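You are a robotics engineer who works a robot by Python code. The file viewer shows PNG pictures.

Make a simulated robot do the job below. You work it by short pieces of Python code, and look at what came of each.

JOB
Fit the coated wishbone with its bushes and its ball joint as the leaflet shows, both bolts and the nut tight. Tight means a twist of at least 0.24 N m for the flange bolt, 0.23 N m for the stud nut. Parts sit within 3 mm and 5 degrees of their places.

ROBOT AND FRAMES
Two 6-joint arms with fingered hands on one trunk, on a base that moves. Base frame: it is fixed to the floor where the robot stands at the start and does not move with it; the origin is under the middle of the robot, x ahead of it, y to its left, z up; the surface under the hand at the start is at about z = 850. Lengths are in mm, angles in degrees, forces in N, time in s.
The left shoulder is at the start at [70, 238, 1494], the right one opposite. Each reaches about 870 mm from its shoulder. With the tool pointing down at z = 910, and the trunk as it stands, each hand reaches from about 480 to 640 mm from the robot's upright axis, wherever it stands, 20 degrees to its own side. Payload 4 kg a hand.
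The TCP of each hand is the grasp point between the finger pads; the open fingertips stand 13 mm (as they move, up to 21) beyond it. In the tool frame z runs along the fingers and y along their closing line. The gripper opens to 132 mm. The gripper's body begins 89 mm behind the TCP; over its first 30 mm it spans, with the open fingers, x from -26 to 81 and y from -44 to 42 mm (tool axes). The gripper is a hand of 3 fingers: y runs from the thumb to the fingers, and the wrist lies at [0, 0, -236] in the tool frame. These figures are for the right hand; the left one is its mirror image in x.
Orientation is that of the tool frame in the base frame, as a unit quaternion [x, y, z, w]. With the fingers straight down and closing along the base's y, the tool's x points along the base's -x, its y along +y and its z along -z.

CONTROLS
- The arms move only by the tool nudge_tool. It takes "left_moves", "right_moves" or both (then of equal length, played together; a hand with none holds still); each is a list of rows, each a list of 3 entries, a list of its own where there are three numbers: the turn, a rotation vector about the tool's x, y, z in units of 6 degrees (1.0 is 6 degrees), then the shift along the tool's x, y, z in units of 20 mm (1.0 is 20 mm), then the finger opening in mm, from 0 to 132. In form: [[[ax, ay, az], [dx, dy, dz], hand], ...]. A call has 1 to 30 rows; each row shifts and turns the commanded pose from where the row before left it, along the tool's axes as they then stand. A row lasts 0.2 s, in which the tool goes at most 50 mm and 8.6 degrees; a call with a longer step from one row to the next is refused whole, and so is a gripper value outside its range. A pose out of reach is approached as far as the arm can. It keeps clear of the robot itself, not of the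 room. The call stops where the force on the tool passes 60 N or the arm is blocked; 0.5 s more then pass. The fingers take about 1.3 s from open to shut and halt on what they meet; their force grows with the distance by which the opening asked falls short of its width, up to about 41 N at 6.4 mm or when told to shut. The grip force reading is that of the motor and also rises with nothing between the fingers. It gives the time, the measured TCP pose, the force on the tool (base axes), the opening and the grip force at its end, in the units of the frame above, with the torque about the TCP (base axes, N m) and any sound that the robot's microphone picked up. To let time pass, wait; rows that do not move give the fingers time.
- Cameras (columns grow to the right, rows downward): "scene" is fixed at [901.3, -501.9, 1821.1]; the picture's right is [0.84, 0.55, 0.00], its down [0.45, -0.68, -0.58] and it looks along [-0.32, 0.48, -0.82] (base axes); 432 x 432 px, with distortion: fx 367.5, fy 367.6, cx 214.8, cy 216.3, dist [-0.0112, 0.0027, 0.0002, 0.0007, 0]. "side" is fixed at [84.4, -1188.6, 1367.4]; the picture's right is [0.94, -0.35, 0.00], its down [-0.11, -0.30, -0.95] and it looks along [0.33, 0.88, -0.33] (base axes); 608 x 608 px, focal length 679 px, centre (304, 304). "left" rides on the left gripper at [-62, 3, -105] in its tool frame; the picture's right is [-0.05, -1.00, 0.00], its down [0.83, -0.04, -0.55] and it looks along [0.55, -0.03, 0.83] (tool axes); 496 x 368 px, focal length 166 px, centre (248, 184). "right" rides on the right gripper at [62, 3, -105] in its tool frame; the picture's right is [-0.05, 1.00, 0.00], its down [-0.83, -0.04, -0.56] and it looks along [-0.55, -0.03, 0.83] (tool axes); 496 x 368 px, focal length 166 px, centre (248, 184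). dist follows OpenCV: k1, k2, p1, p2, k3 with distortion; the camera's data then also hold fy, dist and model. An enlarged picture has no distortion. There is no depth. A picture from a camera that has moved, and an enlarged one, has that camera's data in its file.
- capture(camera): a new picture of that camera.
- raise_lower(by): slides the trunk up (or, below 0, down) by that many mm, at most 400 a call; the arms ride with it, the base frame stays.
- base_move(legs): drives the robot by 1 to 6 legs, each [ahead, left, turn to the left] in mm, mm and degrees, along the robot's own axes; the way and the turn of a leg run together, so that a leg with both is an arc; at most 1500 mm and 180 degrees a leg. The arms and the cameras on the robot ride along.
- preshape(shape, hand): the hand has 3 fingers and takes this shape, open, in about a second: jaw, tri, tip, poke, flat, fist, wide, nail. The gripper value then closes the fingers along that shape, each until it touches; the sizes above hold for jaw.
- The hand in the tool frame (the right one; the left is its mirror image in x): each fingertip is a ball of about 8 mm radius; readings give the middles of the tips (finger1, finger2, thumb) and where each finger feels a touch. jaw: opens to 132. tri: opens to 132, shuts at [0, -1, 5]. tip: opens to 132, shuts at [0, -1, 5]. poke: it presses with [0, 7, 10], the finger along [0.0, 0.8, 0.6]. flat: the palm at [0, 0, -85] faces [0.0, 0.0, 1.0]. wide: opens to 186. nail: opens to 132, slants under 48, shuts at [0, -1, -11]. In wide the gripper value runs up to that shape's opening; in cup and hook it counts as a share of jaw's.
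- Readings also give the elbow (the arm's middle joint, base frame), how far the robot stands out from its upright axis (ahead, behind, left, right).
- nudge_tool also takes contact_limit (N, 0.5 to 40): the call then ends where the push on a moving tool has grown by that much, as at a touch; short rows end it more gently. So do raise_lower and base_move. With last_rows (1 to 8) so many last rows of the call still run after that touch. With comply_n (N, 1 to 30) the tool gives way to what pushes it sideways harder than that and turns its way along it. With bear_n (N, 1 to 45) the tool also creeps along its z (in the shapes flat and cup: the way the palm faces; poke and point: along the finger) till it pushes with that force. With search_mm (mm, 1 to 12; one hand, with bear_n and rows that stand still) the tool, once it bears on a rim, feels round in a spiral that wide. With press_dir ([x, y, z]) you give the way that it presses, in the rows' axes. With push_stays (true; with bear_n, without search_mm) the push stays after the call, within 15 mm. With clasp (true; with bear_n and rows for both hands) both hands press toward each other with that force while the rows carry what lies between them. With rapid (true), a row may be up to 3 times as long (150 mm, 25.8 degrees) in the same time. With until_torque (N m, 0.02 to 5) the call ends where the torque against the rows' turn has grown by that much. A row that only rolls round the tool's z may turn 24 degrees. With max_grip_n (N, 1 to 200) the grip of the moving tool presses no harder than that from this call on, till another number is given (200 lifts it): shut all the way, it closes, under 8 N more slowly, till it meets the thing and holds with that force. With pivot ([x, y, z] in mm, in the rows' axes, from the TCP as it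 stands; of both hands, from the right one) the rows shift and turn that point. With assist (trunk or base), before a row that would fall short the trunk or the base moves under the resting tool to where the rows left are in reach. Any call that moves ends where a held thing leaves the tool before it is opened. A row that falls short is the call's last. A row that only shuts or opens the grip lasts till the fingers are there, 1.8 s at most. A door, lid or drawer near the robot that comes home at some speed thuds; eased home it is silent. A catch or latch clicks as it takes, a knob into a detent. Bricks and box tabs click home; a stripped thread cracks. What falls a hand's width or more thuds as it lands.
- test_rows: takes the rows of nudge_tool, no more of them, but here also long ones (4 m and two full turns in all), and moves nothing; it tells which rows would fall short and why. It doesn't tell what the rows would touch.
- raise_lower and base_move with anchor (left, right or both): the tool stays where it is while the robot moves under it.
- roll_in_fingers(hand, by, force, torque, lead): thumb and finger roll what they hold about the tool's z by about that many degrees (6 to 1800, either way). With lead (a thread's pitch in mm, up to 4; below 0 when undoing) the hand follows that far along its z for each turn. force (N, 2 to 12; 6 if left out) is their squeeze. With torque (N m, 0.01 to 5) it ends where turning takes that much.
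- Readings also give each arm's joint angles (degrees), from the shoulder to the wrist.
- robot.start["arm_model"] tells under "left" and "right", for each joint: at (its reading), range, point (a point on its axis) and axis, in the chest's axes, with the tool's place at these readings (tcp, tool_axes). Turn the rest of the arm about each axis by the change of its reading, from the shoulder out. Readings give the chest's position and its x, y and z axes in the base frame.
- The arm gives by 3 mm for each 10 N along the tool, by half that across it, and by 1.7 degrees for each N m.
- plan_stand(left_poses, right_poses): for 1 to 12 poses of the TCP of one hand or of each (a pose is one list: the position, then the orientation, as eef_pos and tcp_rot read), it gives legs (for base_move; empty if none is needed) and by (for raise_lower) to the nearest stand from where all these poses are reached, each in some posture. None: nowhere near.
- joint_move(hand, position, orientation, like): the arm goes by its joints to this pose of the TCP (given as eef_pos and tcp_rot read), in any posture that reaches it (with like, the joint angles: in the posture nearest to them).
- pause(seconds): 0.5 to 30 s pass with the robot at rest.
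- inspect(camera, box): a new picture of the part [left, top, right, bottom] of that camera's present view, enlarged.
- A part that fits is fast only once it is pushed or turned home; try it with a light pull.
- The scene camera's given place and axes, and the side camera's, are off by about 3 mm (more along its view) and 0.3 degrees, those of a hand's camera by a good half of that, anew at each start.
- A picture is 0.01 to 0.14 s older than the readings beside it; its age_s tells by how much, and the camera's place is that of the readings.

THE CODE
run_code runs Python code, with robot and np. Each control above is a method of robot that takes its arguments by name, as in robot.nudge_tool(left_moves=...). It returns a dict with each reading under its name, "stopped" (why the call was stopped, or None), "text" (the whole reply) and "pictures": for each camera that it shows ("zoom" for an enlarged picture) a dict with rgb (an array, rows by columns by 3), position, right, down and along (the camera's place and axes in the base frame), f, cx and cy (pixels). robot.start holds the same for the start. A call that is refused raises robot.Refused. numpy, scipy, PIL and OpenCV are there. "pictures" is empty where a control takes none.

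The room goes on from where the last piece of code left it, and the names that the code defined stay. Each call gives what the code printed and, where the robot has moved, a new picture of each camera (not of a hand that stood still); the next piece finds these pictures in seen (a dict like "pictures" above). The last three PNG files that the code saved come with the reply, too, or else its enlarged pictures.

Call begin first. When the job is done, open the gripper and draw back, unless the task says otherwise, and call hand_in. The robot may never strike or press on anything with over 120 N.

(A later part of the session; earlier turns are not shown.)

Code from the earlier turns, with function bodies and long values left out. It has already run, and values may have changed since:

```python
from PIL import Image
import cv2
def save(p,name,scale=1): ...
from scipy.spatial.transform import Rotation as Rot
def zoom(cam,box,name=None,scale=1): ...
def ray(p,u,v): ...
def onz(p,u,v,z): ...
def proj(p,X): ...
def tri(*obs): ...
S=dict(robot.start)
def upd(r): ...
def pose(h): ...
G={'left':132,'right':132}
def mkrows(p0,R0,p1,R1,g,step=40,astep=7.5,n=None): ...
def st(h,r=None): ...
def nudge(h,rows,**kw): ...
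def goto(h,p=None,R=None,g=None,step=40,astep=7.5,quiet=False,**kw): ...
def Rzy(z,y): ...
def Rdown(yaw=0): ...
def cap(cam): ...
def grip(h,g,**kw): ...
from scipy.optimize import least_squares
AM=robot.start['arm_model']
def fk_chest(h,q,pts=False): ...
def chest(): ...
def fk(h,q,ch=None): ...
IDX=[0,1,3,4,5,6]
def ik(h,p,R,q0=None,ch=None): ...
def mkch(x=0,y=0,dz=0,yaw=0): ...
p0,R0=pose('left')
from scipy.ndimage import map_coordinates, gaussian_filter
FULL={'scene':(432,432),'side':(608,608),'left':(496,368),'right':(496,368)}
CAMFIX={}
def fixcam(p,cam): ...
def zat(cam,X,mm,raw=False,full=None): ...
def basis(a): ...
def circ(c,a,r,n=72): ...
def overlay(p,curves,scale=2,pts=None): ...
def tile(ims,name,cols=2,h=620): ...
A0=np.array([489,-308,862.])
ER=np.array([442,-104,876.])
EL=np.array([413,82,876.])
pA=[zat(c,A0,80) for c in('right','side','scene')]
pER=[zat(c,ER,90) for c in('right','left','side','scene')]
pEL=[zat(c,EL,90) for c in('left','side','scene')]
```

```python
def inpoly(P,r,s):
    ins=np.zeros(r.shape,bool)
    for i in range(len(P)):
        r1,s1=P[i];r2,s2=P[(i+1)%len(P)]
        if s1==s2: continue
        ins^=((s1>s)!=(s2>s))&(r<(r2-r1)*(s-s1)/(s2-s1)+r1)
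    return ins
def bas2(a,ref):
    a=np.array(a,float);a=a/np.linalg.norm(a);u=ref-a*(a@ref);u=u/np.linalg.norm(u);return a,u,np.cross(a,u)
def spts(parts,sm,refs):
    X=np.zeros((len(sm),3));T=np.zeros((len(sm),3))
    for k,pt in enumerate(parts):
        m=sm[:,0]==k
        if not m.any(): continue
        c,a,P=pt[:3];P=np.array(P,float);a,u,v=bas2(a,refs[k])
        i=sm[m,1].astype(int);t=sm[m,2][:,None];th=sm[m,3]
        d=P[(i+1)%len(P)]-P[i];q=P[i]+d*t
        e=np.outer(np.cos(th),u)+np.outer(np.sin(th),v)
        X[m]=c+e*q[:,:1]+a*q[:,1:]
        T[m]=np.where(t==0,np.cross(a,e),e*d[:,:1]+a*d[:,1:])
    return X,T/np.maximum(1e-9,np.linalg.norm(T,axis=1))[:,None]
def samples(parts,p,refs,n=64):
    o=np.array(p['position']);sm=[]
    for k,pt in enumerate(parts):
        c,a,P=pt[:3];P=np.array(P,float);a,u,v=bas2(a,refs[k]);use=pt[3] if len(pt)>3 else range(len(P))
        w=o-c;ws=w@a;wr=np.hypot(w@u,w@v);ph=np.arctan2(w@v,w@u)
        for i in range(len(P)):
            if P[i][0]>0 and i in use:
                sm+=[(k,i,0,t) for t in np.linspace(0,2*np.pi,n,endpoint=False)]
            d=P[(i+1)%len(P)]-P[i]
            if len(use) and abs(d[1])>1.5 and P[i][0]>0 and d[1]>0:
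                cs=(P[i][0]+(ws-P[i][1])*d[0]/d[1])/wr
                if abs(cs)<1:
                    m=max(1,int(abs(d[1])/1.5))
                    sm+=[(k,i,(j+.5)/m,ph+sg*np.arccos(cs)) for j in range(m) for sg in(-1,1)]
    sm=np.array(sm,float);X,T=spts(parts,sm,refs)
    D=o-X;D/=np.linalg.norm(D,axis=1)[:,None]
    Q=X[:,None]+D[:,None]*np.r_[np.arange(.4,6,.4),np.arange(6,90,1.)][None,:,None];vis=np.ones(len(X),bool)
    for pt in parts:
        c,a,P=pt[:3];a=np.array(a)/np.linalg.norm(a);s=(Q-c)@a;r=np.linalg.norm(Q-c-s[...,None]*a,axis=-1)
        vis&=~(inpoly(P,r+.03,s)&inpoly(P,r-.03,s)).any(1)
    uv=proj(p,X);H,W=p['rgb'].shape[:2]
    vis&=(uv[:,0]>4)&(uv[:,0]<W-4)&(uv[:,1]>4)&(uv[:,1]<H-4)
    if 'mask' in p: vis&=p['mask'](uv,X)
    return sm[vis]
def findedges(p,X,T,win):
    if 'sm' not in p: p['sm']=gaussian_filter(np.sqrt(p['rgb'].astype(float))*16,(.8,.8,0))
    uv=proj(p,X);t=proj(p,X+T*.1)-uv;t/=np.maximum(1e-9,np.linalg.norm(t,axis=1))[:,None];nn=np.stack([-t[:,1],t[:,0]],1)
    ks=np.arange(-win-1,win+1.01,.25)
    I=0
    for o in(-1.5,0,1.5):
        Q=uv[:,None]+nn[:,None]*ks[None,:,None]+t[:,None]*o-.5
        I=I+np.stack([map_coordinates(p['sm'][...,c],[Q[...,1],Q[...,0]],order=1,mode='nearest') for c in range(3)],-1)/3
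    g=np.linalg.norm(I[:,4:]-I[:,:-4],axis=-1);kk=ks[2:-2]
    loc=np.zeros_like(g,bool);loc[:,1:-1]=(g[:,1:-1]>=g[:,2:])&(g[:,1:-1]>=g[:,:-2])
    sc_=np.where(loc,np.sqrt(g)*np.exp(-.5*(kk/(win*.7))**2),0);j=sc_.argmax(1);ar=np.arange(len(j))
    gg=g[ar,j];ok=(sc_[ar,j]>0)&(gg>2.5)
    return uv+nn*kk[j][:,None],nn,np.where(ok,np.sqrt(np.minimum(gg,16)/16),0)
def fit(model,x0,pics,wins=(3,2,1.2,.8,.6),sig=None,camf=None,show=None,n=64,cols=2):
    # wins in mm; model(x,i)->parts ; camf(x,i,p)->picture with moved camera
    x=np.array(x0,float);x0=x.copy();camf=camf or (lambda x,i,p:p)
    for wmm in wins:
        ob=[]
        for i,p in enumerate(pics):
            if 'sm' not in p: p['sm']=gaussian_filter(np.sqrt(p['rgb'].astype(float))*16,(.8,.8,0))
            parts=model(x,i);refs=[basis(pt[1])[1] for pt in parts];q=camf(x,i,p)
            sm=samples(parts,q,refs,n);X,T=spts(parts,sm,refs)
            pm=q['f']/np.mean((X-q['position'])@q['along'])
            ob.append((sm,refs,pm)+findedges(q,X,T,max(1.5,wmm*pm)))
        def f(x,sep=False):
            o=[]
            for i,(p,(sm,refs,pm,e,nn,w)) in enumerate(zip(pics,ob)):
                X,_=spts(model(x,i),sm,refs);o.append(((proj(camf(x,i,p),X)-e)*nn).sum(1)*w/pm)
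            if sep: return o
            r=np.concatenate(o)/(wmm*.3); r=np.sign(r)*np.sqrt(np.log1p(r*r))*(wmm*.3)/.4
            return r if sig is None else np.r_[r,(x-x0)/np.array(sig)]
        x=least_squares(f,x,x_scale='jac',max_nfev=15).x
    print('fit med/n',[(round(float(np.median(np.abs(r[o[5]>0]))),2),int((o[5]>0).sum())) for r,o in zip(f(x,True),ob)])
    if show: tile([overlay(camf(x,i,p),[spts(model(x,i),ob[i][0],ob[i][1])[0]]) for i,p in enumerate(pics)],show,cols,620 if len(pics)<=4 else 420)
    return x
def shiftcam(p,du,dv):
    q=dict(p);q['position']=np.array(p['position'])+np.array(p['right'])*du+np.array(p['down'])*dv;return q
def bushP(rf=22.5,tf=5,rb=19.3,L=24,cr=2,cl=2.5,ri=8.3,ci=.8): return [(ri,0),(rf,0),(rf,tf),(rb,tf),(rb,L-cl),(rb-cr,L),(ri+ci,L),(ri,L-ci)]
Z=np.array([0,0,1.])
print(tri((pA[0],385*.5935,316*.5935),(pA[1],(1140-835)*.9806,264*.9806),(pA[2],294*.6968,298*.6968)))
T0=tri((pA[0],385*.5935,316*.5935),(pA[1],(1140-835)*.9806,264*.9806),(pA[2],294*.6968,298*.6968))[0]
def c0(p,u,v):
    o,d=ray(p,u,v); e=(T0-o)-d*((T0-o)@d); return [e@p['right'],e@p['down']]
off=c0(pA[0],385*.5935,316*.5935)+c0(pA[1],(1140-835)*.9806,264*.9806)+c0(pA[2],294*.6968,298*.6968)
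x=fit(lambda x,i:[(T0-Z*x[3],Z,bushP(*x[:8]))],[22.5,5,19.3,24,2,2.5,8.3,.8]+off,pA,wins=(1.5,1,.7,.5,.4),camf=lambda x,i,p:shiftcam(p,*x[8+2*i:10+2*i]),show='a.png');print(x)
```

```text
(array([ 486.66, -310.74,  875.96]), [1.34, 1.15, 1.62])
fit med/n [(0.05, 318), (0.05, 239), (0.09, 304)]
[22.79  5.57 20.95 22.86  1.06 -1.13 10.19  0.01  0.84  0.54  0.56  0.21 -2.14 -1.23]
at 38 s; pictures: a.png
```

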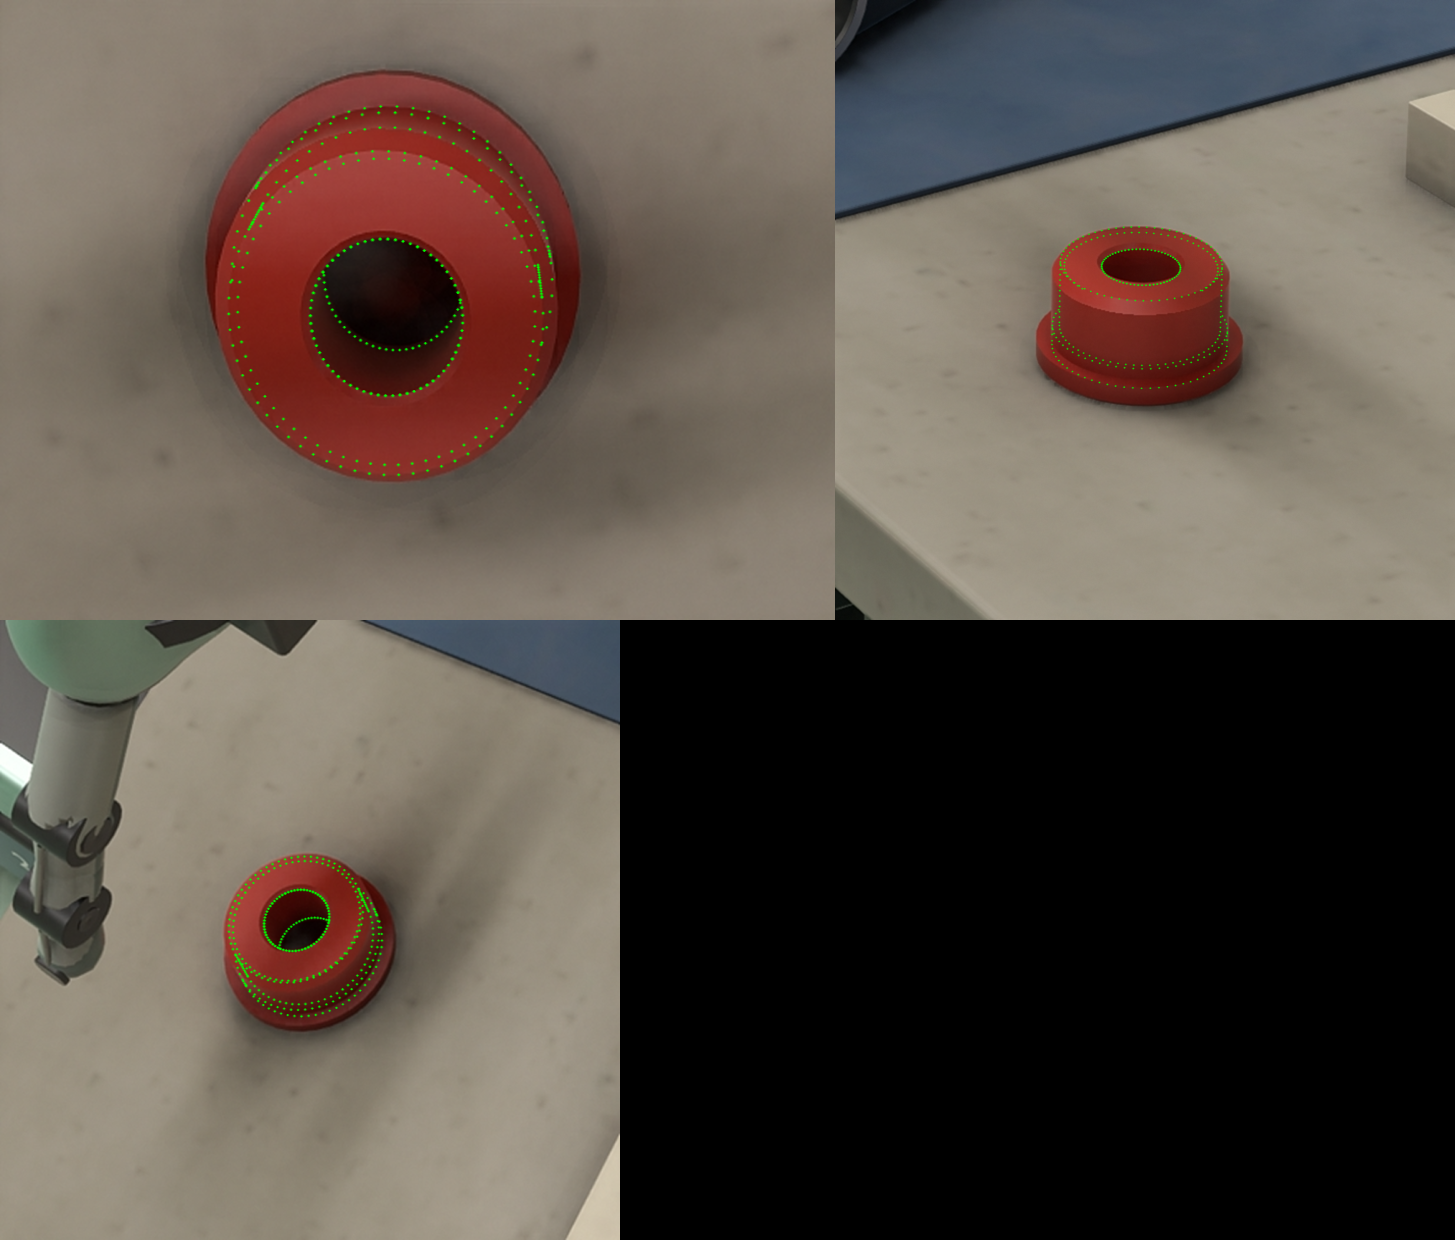

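```python
x=fit(lambda x,i:[(T0-Z*x[3],Z,bushP(*x[:8]))],[26.5,5,22.7,26.5,2,3,10.1,.8]+off,pA,wins=(1.2,1,.7,.5,.4),camf=lambda x,i,p:shiftcam(p,*x[8+2*i:10+2*i]),show='a.png');print(x)
BX=x[:8]
k1=368/620;k2=608/620;k3=432/620
FR=tri((pER[0],225*k1,440*k1),(pER[2],372*k2,314*k2),(pER[3],307*k3,371*k3));print(FR)
FL=tri((pEL[1],(1181-835)*k2,314*k2),(pEL[2],303*k3,349*k3));print(FL)
d=FL[0]-FR[0];print(np.linalg.norm(d),np.degrees(np.arctan2(-d[0],d[1])))
```

```text
fit med/n [(0.05, 397), (0.07, 332), (0.11, 394)]
[27.01  4.9  23.11 26.46  2.09  3.07 10.24  1.13  0.88  0.26  0.53  1.25 -1.94 -0.77]
(array([ 455.39, -122.75,  878.51]), [1.37, 1.25, 2.07])
(array([422.32,  64.51, 878.8 ]), [1.4, 1.4])
190.15753878321564 10.014712425224111
at 38 s; pictures: a.png
```

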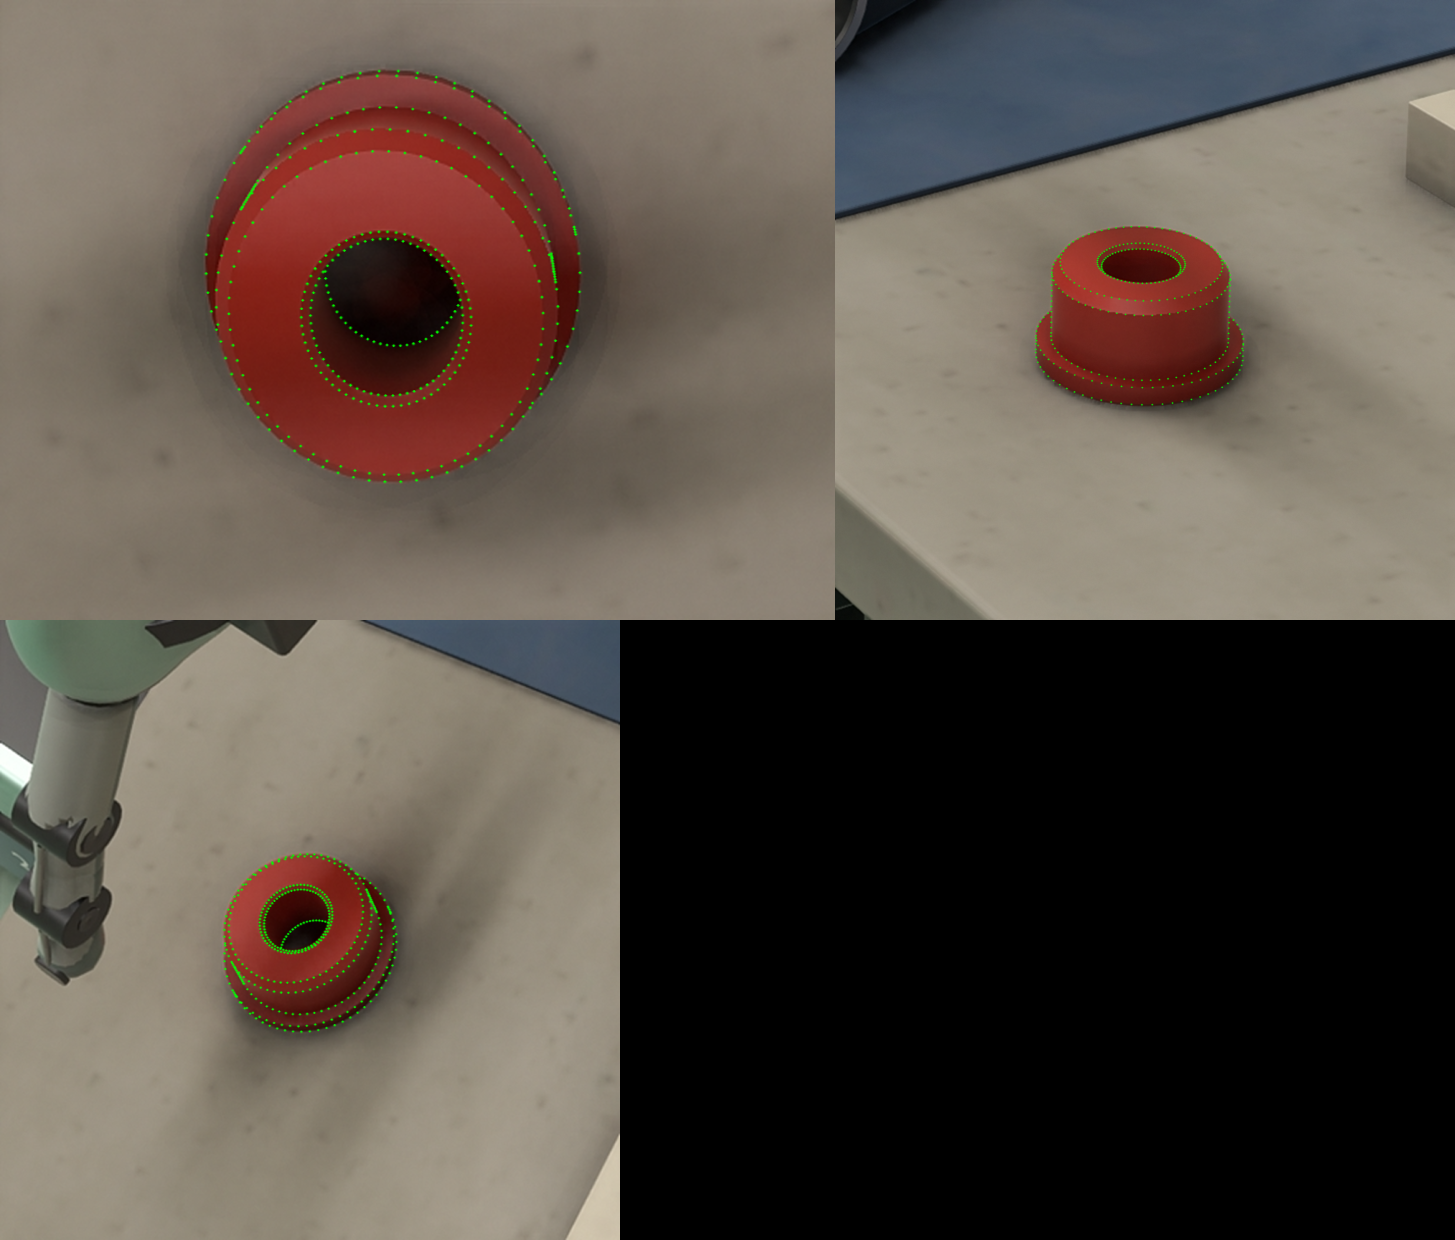

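```python
BP=bushP(27,5,23.1,26.5,2.05,3,10.2,1.1)
def test(h,p,R,g=None):
    p0,R0=pose(h); t=robot.test_rows(**{h+'_moves':mkrows(p0,R0,np.array(p,float),R,G[h] if g is None else g)[:30]})['text']
    return 'every row is in reach' in t,t.split('\n')[0]
def go(h,p=None,R=None,**kw):
    p0,R0=pose(h); p=p0 if p is None else np.array(p,float); R=R0 if R is None else R
    ok,t=test(h,p,R)
    if not ok: raise Exception(t)
    r=goto(h,p,R,**kw)
    if r['stopped'] and not ('contact_limit' in kw): raise Exception(r['stopped'])
    return r
def E(ax,a): return Rot.from_euler(ax,a,degrees=True)
A=np.array([486.7,-310.7,850]); D=np.array([447,305,850.])
calR=[];calL=[]
for dp,R in [((0,0,70),Rdown(0)),((10,0,70),Rdown(60)),((0,-10,70),Rdown(-60)),((20,0,90),E('y',-30)*Rdown(0)),((0,-30,90),E('x',35)*Rdown(-70)),((50,-30,130),Rdown(20))]:
    try:
        go('right',A+dp,R,quiet=True); robot.pause(seconds=.5); calR.append(zat('right',A+[0,0,13],90,raw=True)); print(pose('right')[0],S['right_joint angles'])
    except Exception as e: print(e)
tile([overlay(p,[circ(A+Z*26.5,Z,21)]) for p in calR],'a.png',3,360)
```

```text
[ 486.8 -313.7  921.4] [12.7, 10.2, 0.0, 76.3, 9.9, -88.8, -92.4]
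[ 497.  -308.8  920.8] [15.0, 9.1, 0.0, 73.2, 8.8, -88.3, -153.0]
[ 488.2 -320.4  919.9] [13.2, 10.9, 0.0, 75.1, 10.6, -88.7, -32.4]
[ 504.6 -310.1  939.9] [-5.6, 13.0, 0.0, 94.6, 12.5, -58.5, -89.2]
[ 487.3 -340.6  939.5] [20.8, 26.2, 0.0, 52.2, 58.5, -87.8, -40.7]
[ 534.7 -340.8  980.3] [22.3, 13.4, 0.0, 72.8, 12.3, -95.3, -114.2]
at 57 s; pictures: scene, right, side, a.png
```

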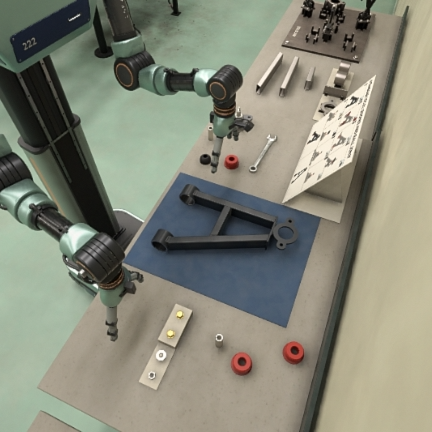

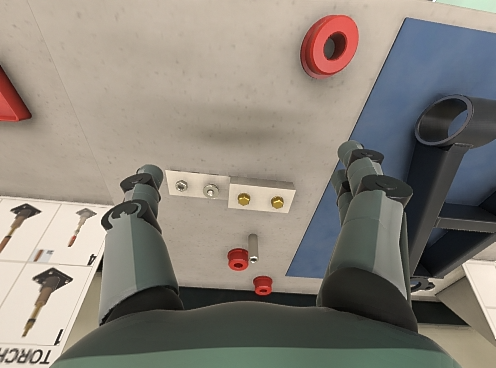

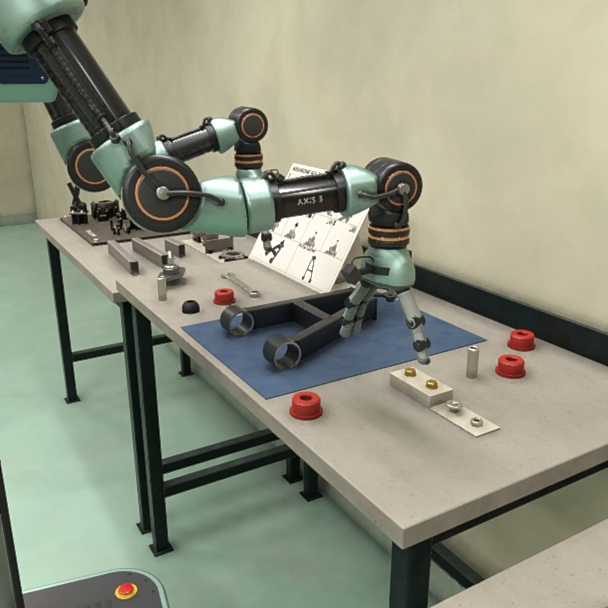

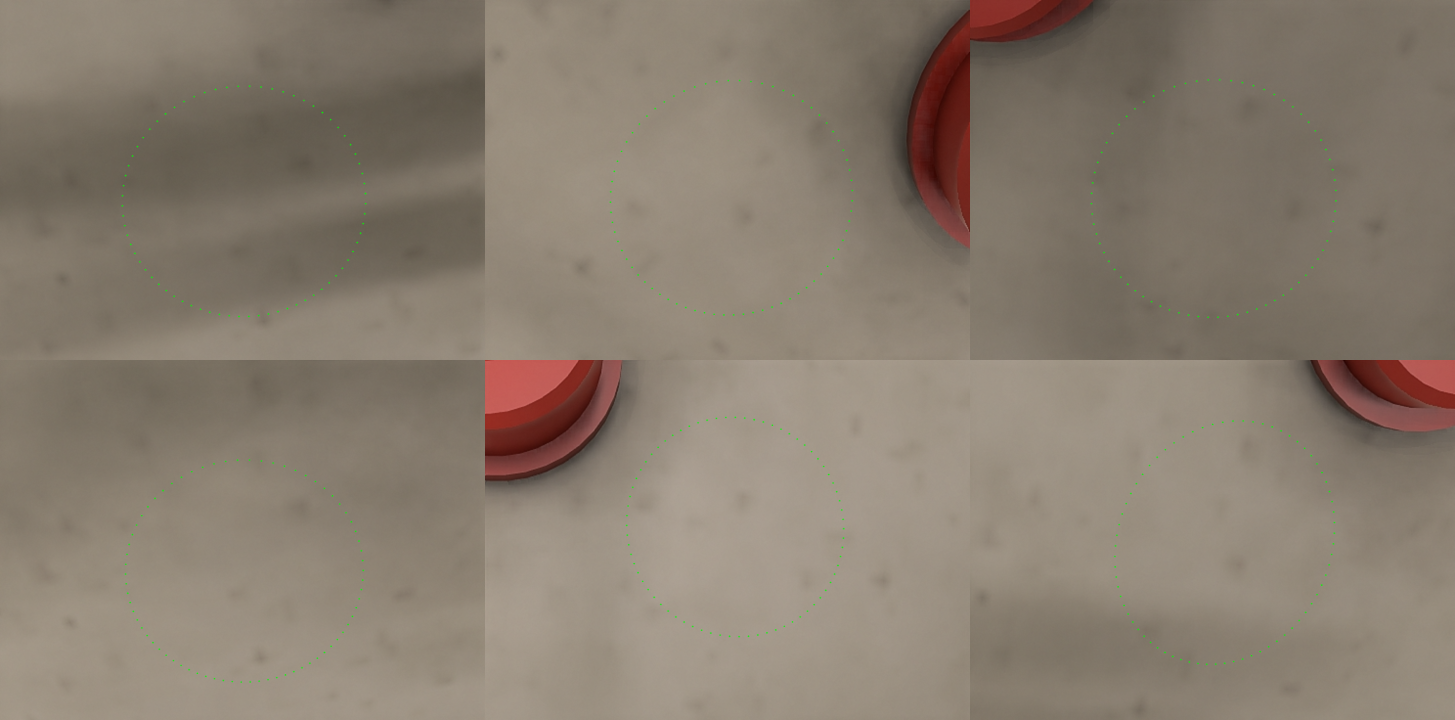

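```python
print(S['text'])
pr=seen['right']; ps=seen['side']
An,e=tri((pr,334,44),(ps,306,396)); print(An,e)
a=robot.start['pictures']['side']['rgb'].astype(float); b=ps['rgb'].astype(float)
Image.fromarray(np.clip(np.abs(a-b)*4,0,255).astype(np.uint8)).resize((900,900)).save('b.png')
A=np.array([An[0],An[1],850.])
pp=[zat(c,A+[0,0,13],90,raw=True) for c in('right','side')]
x=fit(lambda x,i:[(x[:3],Z,BP)],A,pp,wins=(4,3,2,1),show='a.png');print(x)
```

```text
clock: 56.1
left_eef_pos: [482.8, 182.0, 1026.7]
left_tcp_rot: [-0.087, 0.996, 0.0, 0.003]
left_ft_force: [-0.5, -0.1, 0.8]
left_ft_torque: [0.0, 0.0, 0.0]
left_finger_gap: 131.9
left_grip_force: 0.0
left_shape: jaw
left_fingertips: [[-11.3, 74.3, 4.8], [12.5, 73.7, 4.9], [0.3, -75.0, 4.2]]
left_joint angles: [12.9, -9.8, 0.0, 95.6, -10.0, -108.0, 99.0]
left_elbow: [168.7, 185.3, 1194.2]
right_eef_pos: [534.7, -340.8, 980.3]
right_tcp_rot: [-0.175, 0.985, -0.001, 0.001]
right_ft_force: [0.5, -0.8, 0.6]
right_ft_torque: [0.01, 0.01, -0.02]
right_finger_gap: 131.0
right_grip_force: 0.0
right_shape: jaw
right_fingertips: [[12.0, 74.0, 5.6], [-12.2, 73.8, 5.7], [-0.7, -75.8, 3.9]]
right_joint angles: [22.3, 13.4, 0.0, 72.8, 12.3, -95.3, -114.2]
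right_elbow: [215.2, -314.3, 1219.9]
right joints allow a turn about the tool's z of: [280.0, -50.0]
trunk travel left (down, up): [-940.0, 0.0]
robot x, y, heading: [0.6, 0.0, -0.1]
stands out: [574.0, 235.0, 301.0, 424.0]
chest position: [4.0, -0.8, 1493.6]
chest axes: [[1.0, 0.0, -0.0025], [0.0, 1.0, 0.0003], [0.0025, -0.0003, 1.0]]
[ 429.15 -288.36  881.84] [1.75, 1.75]
fit med/n [(0.13, 391), (0.39, 230)]
[ 431.19 -285.5   851.11]
at 57 s; pictures: b.png, a.png
```

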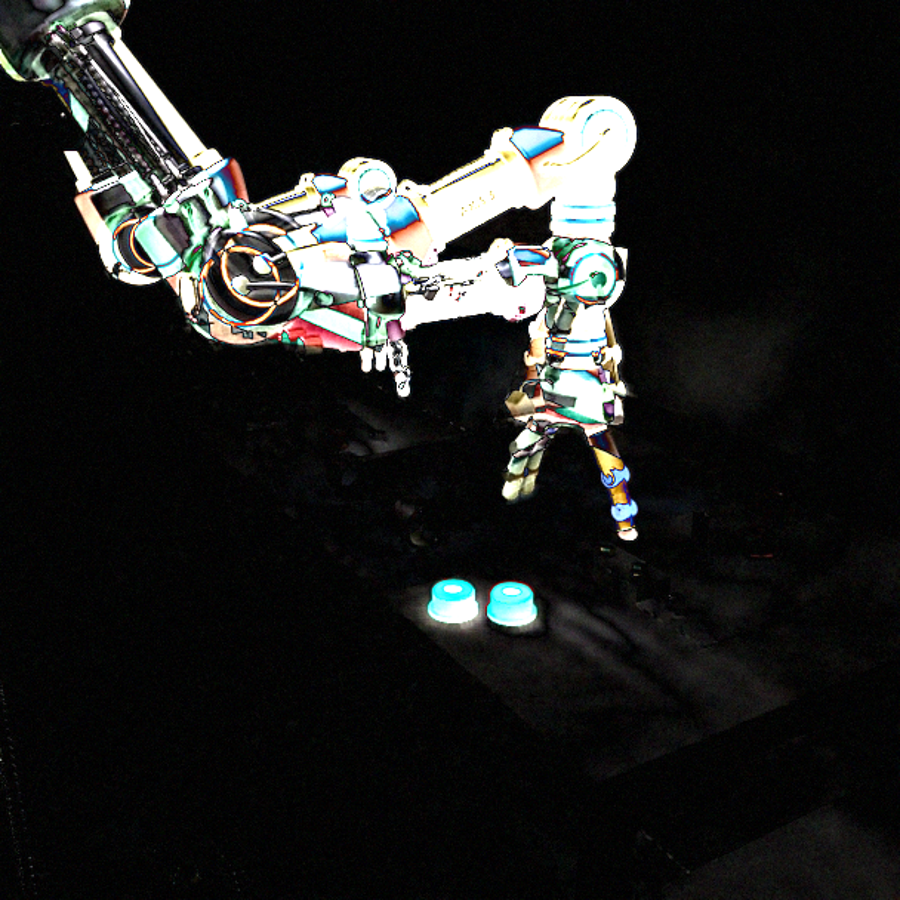

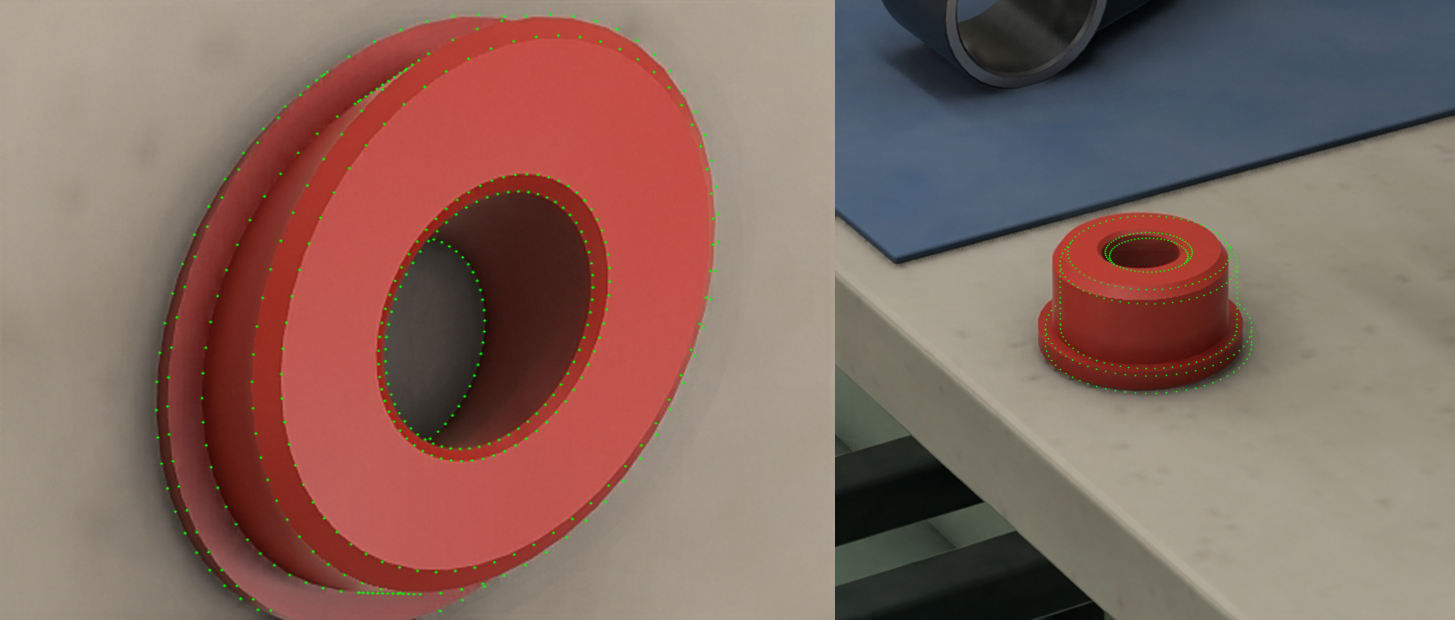

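```python
A=np.array([431,-285.5,850.])
calR=[];calL=[]
for dp,R in [((10,-10,75),Rdown(0)),((20,-10,80),Rdown(60)),((10,-20,75),Rdown(-60)),((30,0,90),E('y',-30)*Rdown(0)),((10,-30,90),E('x',35)*Rdown(-70)),((50,-30,130),Rdown(20))]:
    try:
        go('right',A+dp,R,quiet=True); robot.pause(seconds=.5); calR.append(zat('right',A+[0,0,13],90,raw=True)); print(pose('right')[0],S['right_joint angles'])
    except Exception as e: print(e)
tile([overlay(p,[circ(A+Z*26.5,Z,21)]) for p in calR],'a.png',3,360)
go('left',[480,280,1000],Rdown(0),quiet=True)
for dp,R in [((0,0,85),Rdown(0)),((10,0,85),Rdown(60)),((0,0,85),Rdown(-60)),((30,0,100),E('y',-30)*Rdown(0)),((10,20,110),E('x',-30)*Rdown(-70)),((50,0,130),Rdown(20))]:
    try:
        go('left',D+dp,R,quiet=True); robot.pause(seconds=.5); calL.append(zat('left',D+[0,0,13],90,raw=True)); print(pose('left')[0],S['left_joint angles'])
    except Exception as e: print(e)
tile([overlay(p,[circ(D+Z*26.5,Z,21)]) for p in calL],'b.png',3,360)
```

```text
[ 443.1 -294.2  927.5] [4.4, 8.9, 0.0, 88.1, 8.8, -92.3, -90.2]
[ 449.7 -296.2  926.9] [5.8, 9.1, 0.0, 86.4, 9.1, -92.2, -150.6]
[ 441.  -305.6  925.3] [4.2, 10.7, 0.0, 87.5, 10.7, -91.8, -30.2]
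[ 461.4 -286.6  939.8] [-13.3, 9.7, 0.0, 102.7, 8.2, -59.1, -87.6]
[ 442.  -314.7  942.9] [7.7, 27.7, 0.0, 70.1, 62.5, -86.6, -33.4]
[ 480.2 -314.   978.1] [11.4, 12.0, 0.0, 88.1, 11.9, -99.3, -110.6]
[449.5 307.4 934.5] [5.5, 11.1, 0.0, 87.6, 11.2, -92.9, 89.5]
[454.9 304.  936.6] [6.8, 10.3, 0.0, 86.6, 10.2, -93.3, 149.3]
[446.8 307.1 933.8] [5.3, 10.9, 0.0, 87.9, 10.7, -93.3, 29.5]
[479.3 303.5 950. ] [-10.7, 13.4, 0.0, 101.4, 11.7, -60.0, 93.2]
[455.4 324.  960. ] [9.3, 28.1, 0.0, 73.9, 57.6, -89.4, 10.8]
[497.3 304.3 982.2] [15.0, 10.0, 0.0, 84.2, 9.4, -99.6, 108.8]
at 94 s; pictures: scene, right, left, side, a.png, b.png
```

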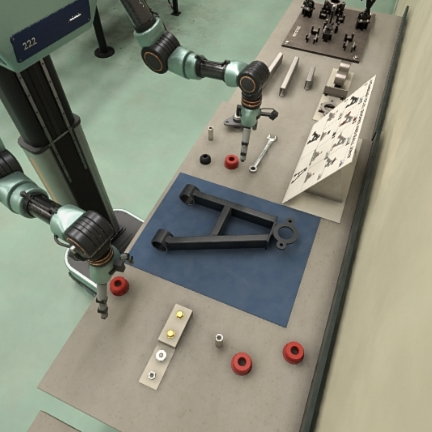

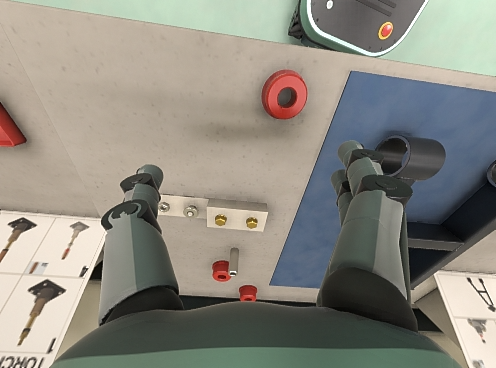

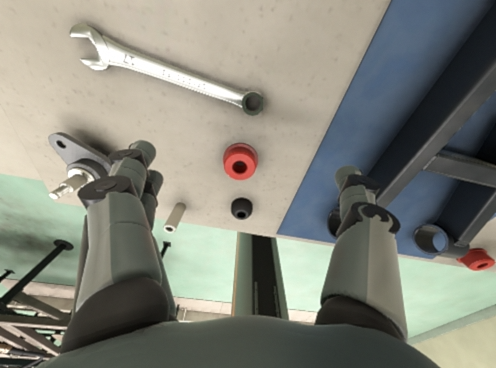

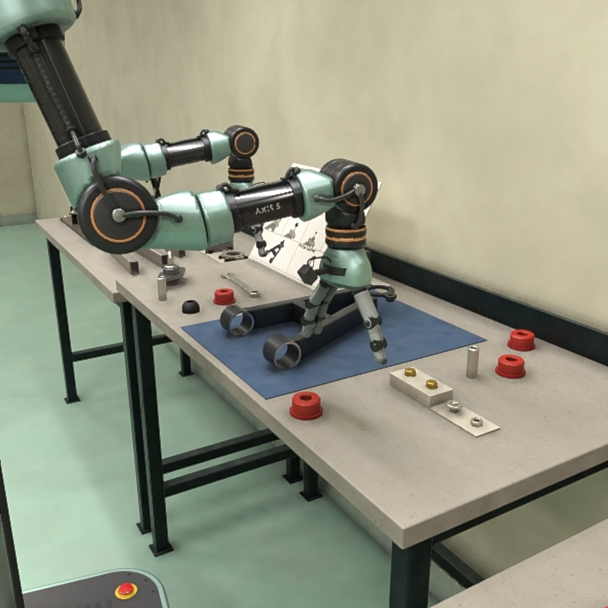

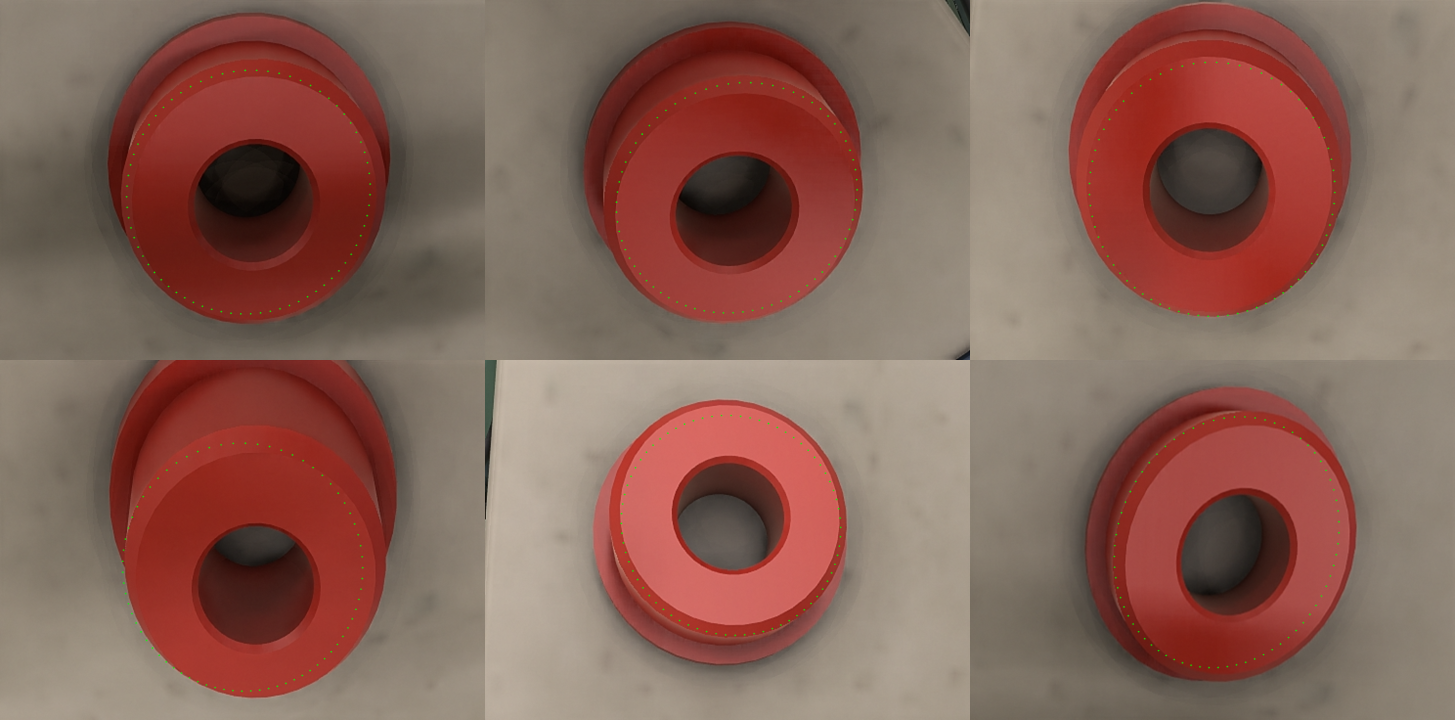

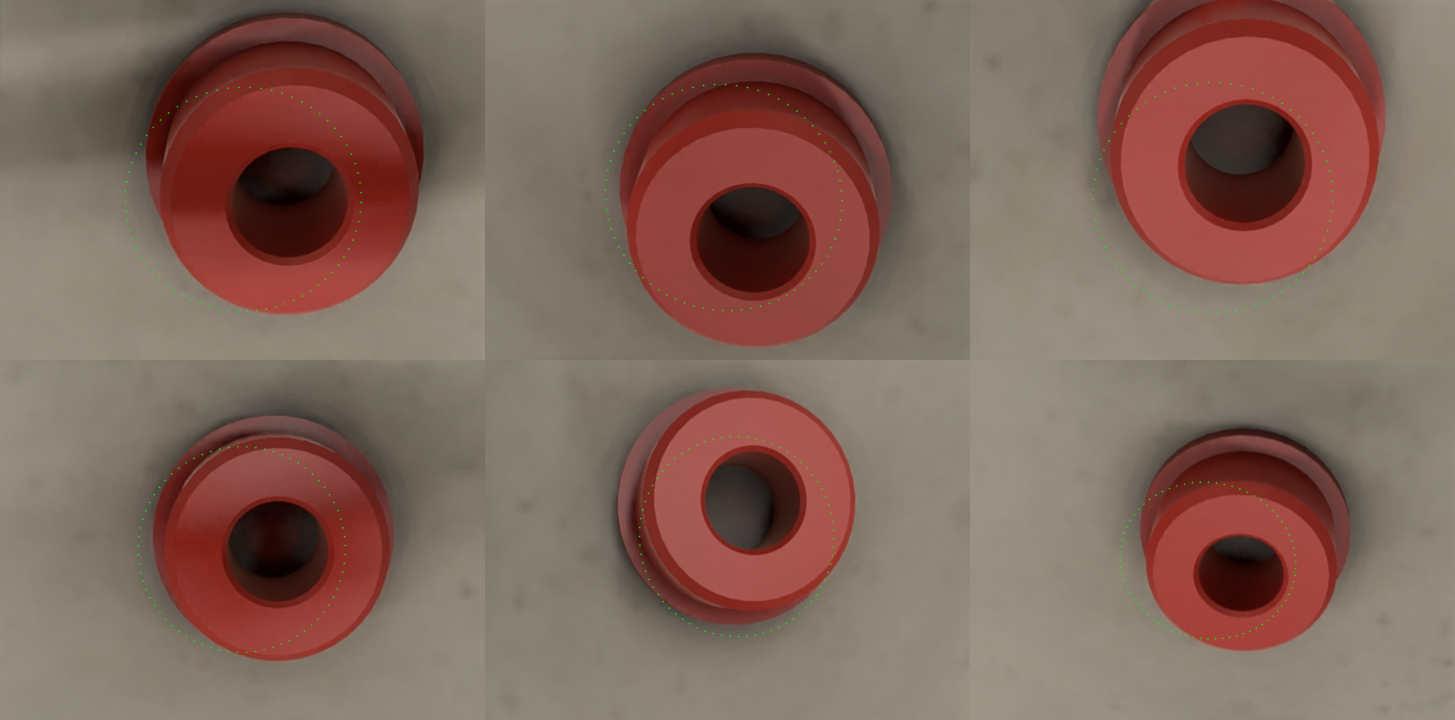

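```python
def movecam(p,d):
    p=dict(p);M=np.stack([p['right'],p['down'],p['along']],1)
    p['position']=np.array(p['position'])+M@d[:3]; M=M@Rot.from_rotvec(np.radians(d[3:6])).as_matrix()
    p['right'],p['down'],p['along']=M.T;return p
D=np.array([447,297,850.])
res={}
for h,pics,P0 in(('right',calR,A),('left',calL,D)):
    Xs=[fit(lambda x,i:[(x[:3],Z,BP)],P0,[p],wins=(3,2,1,.6,.4),sig=[5,5,2]) for p in pics]; print(np.array(Xs))
    def f(x):
        o=[]
        for p,X in zip(pics,Xs):
            M=np.stack([p['right'],p['down'],p['along']],1); q=movecam(p,x[3:]);M2=np.stack([q['right'],q['down'],q['along']],1)
            e=q['position']+M2@(M.T@(X+Z*15-p['position']))-(x[:3]+Z*15); dd=X-p['position'];dd/=np.linalg.norm(dd)
            o.append((e-.6*dd*(e@dd))/.2)
        return np.r_[np.concatenate(o),x[3:6]/1.5,x[6:]/.2]
    s=least_squares(f,np.r_[P0,np.zeros(6)]);print(h,s.x,(s.fun[:18]*.2).reshape(6,3))
    x=fit(lambda x,i:[(x[:3],Z,BP)],s.x,pics,wins=(1,.6,.4),sig=[9,9,9,1.5,1.5,1.5,.1,.1,.1],camf=lambda x,i,p:movecam(p,x[3:]),show=h+'.png',cols=3);print(x);res[h]=x
```

```text
fit med/n [(0.05, 393)]
fit med/n [(0.05, 397)]
fit med/n [(0.05, 383)]
fit med/n [(0.05, 360)]
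fit med/n [(0.06, 398)]
fit med/n [(0.05, 396)]
[[ 431.85 -284.52  851.12]
 [ 432.07 -284.03  849.89]
 [ 430.29 -285.13  849.61]
 [ 431.84 -283.25  851.17]
 [ 430.37 -283.64  849.76]
 [ 431.58 -282.94  849.97]]
right [ 430.77 -283.86  851.36    0.77   -0.34   -1.55   -0.14    0.11   -0.67] [[ 0.39 -0.11  0.45]
 [ 0.23 -0.68 -0.27]
 [-0.51 -0.36 -0.22]
 [-0.02  0.65  0.17]
 [ 0.08  0.   -0.03]
 [-0.25  0.5  -0.12]]
fit med/n [(0.22, 365), (0.26, 250), (0.2, 185), (0.16, 303), (0.09, 396), (0.1, 395)]
[ 430.67 -284.02  851.49    0.54   -1.06   -1.78   -0.35    0.18   -0.99]
fit med/n [(0.05, 383)]
fit med/n [(0.05, 395)]
fit med/n [(0.04, 366)]
fit med/n [(0.05, 393)]
fit med/n [(0.03, 395)]
fit med/n [(0.04, 395)]
[[448.23 296.79 852.17]
 [448.46 296.61 851.58]
 [446.46 295.83 852.04]
 [447.   297.7  851.27]
 [446.76 296.81 851.85]
 [447.9  296.75 851.82]]
left [447.33 297.11 850.89  -0.81   0.06   0.99   0.05   0.15  -0.63] [[ 0.42  0.47  0.07]
 [ 0.28 -0.54  0.  ]
 [-0.33 -0.4   0.1 ]
 [-0.16  0.65 -0.26]
 [-0.07 -0.14 -0.03]
 [-0.12 -0.08  0.08]]
fit med/n [(0.17, 216), (0.06, 394), (0.05, 368), (0.32, 387), (0.05, 398), (0.05, 391)]
[447.41 296.81 850.9   -1.9    0.09   1.     0.11   0.51  -1.08]
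at 94 s; pictures: right.png, left.png
```

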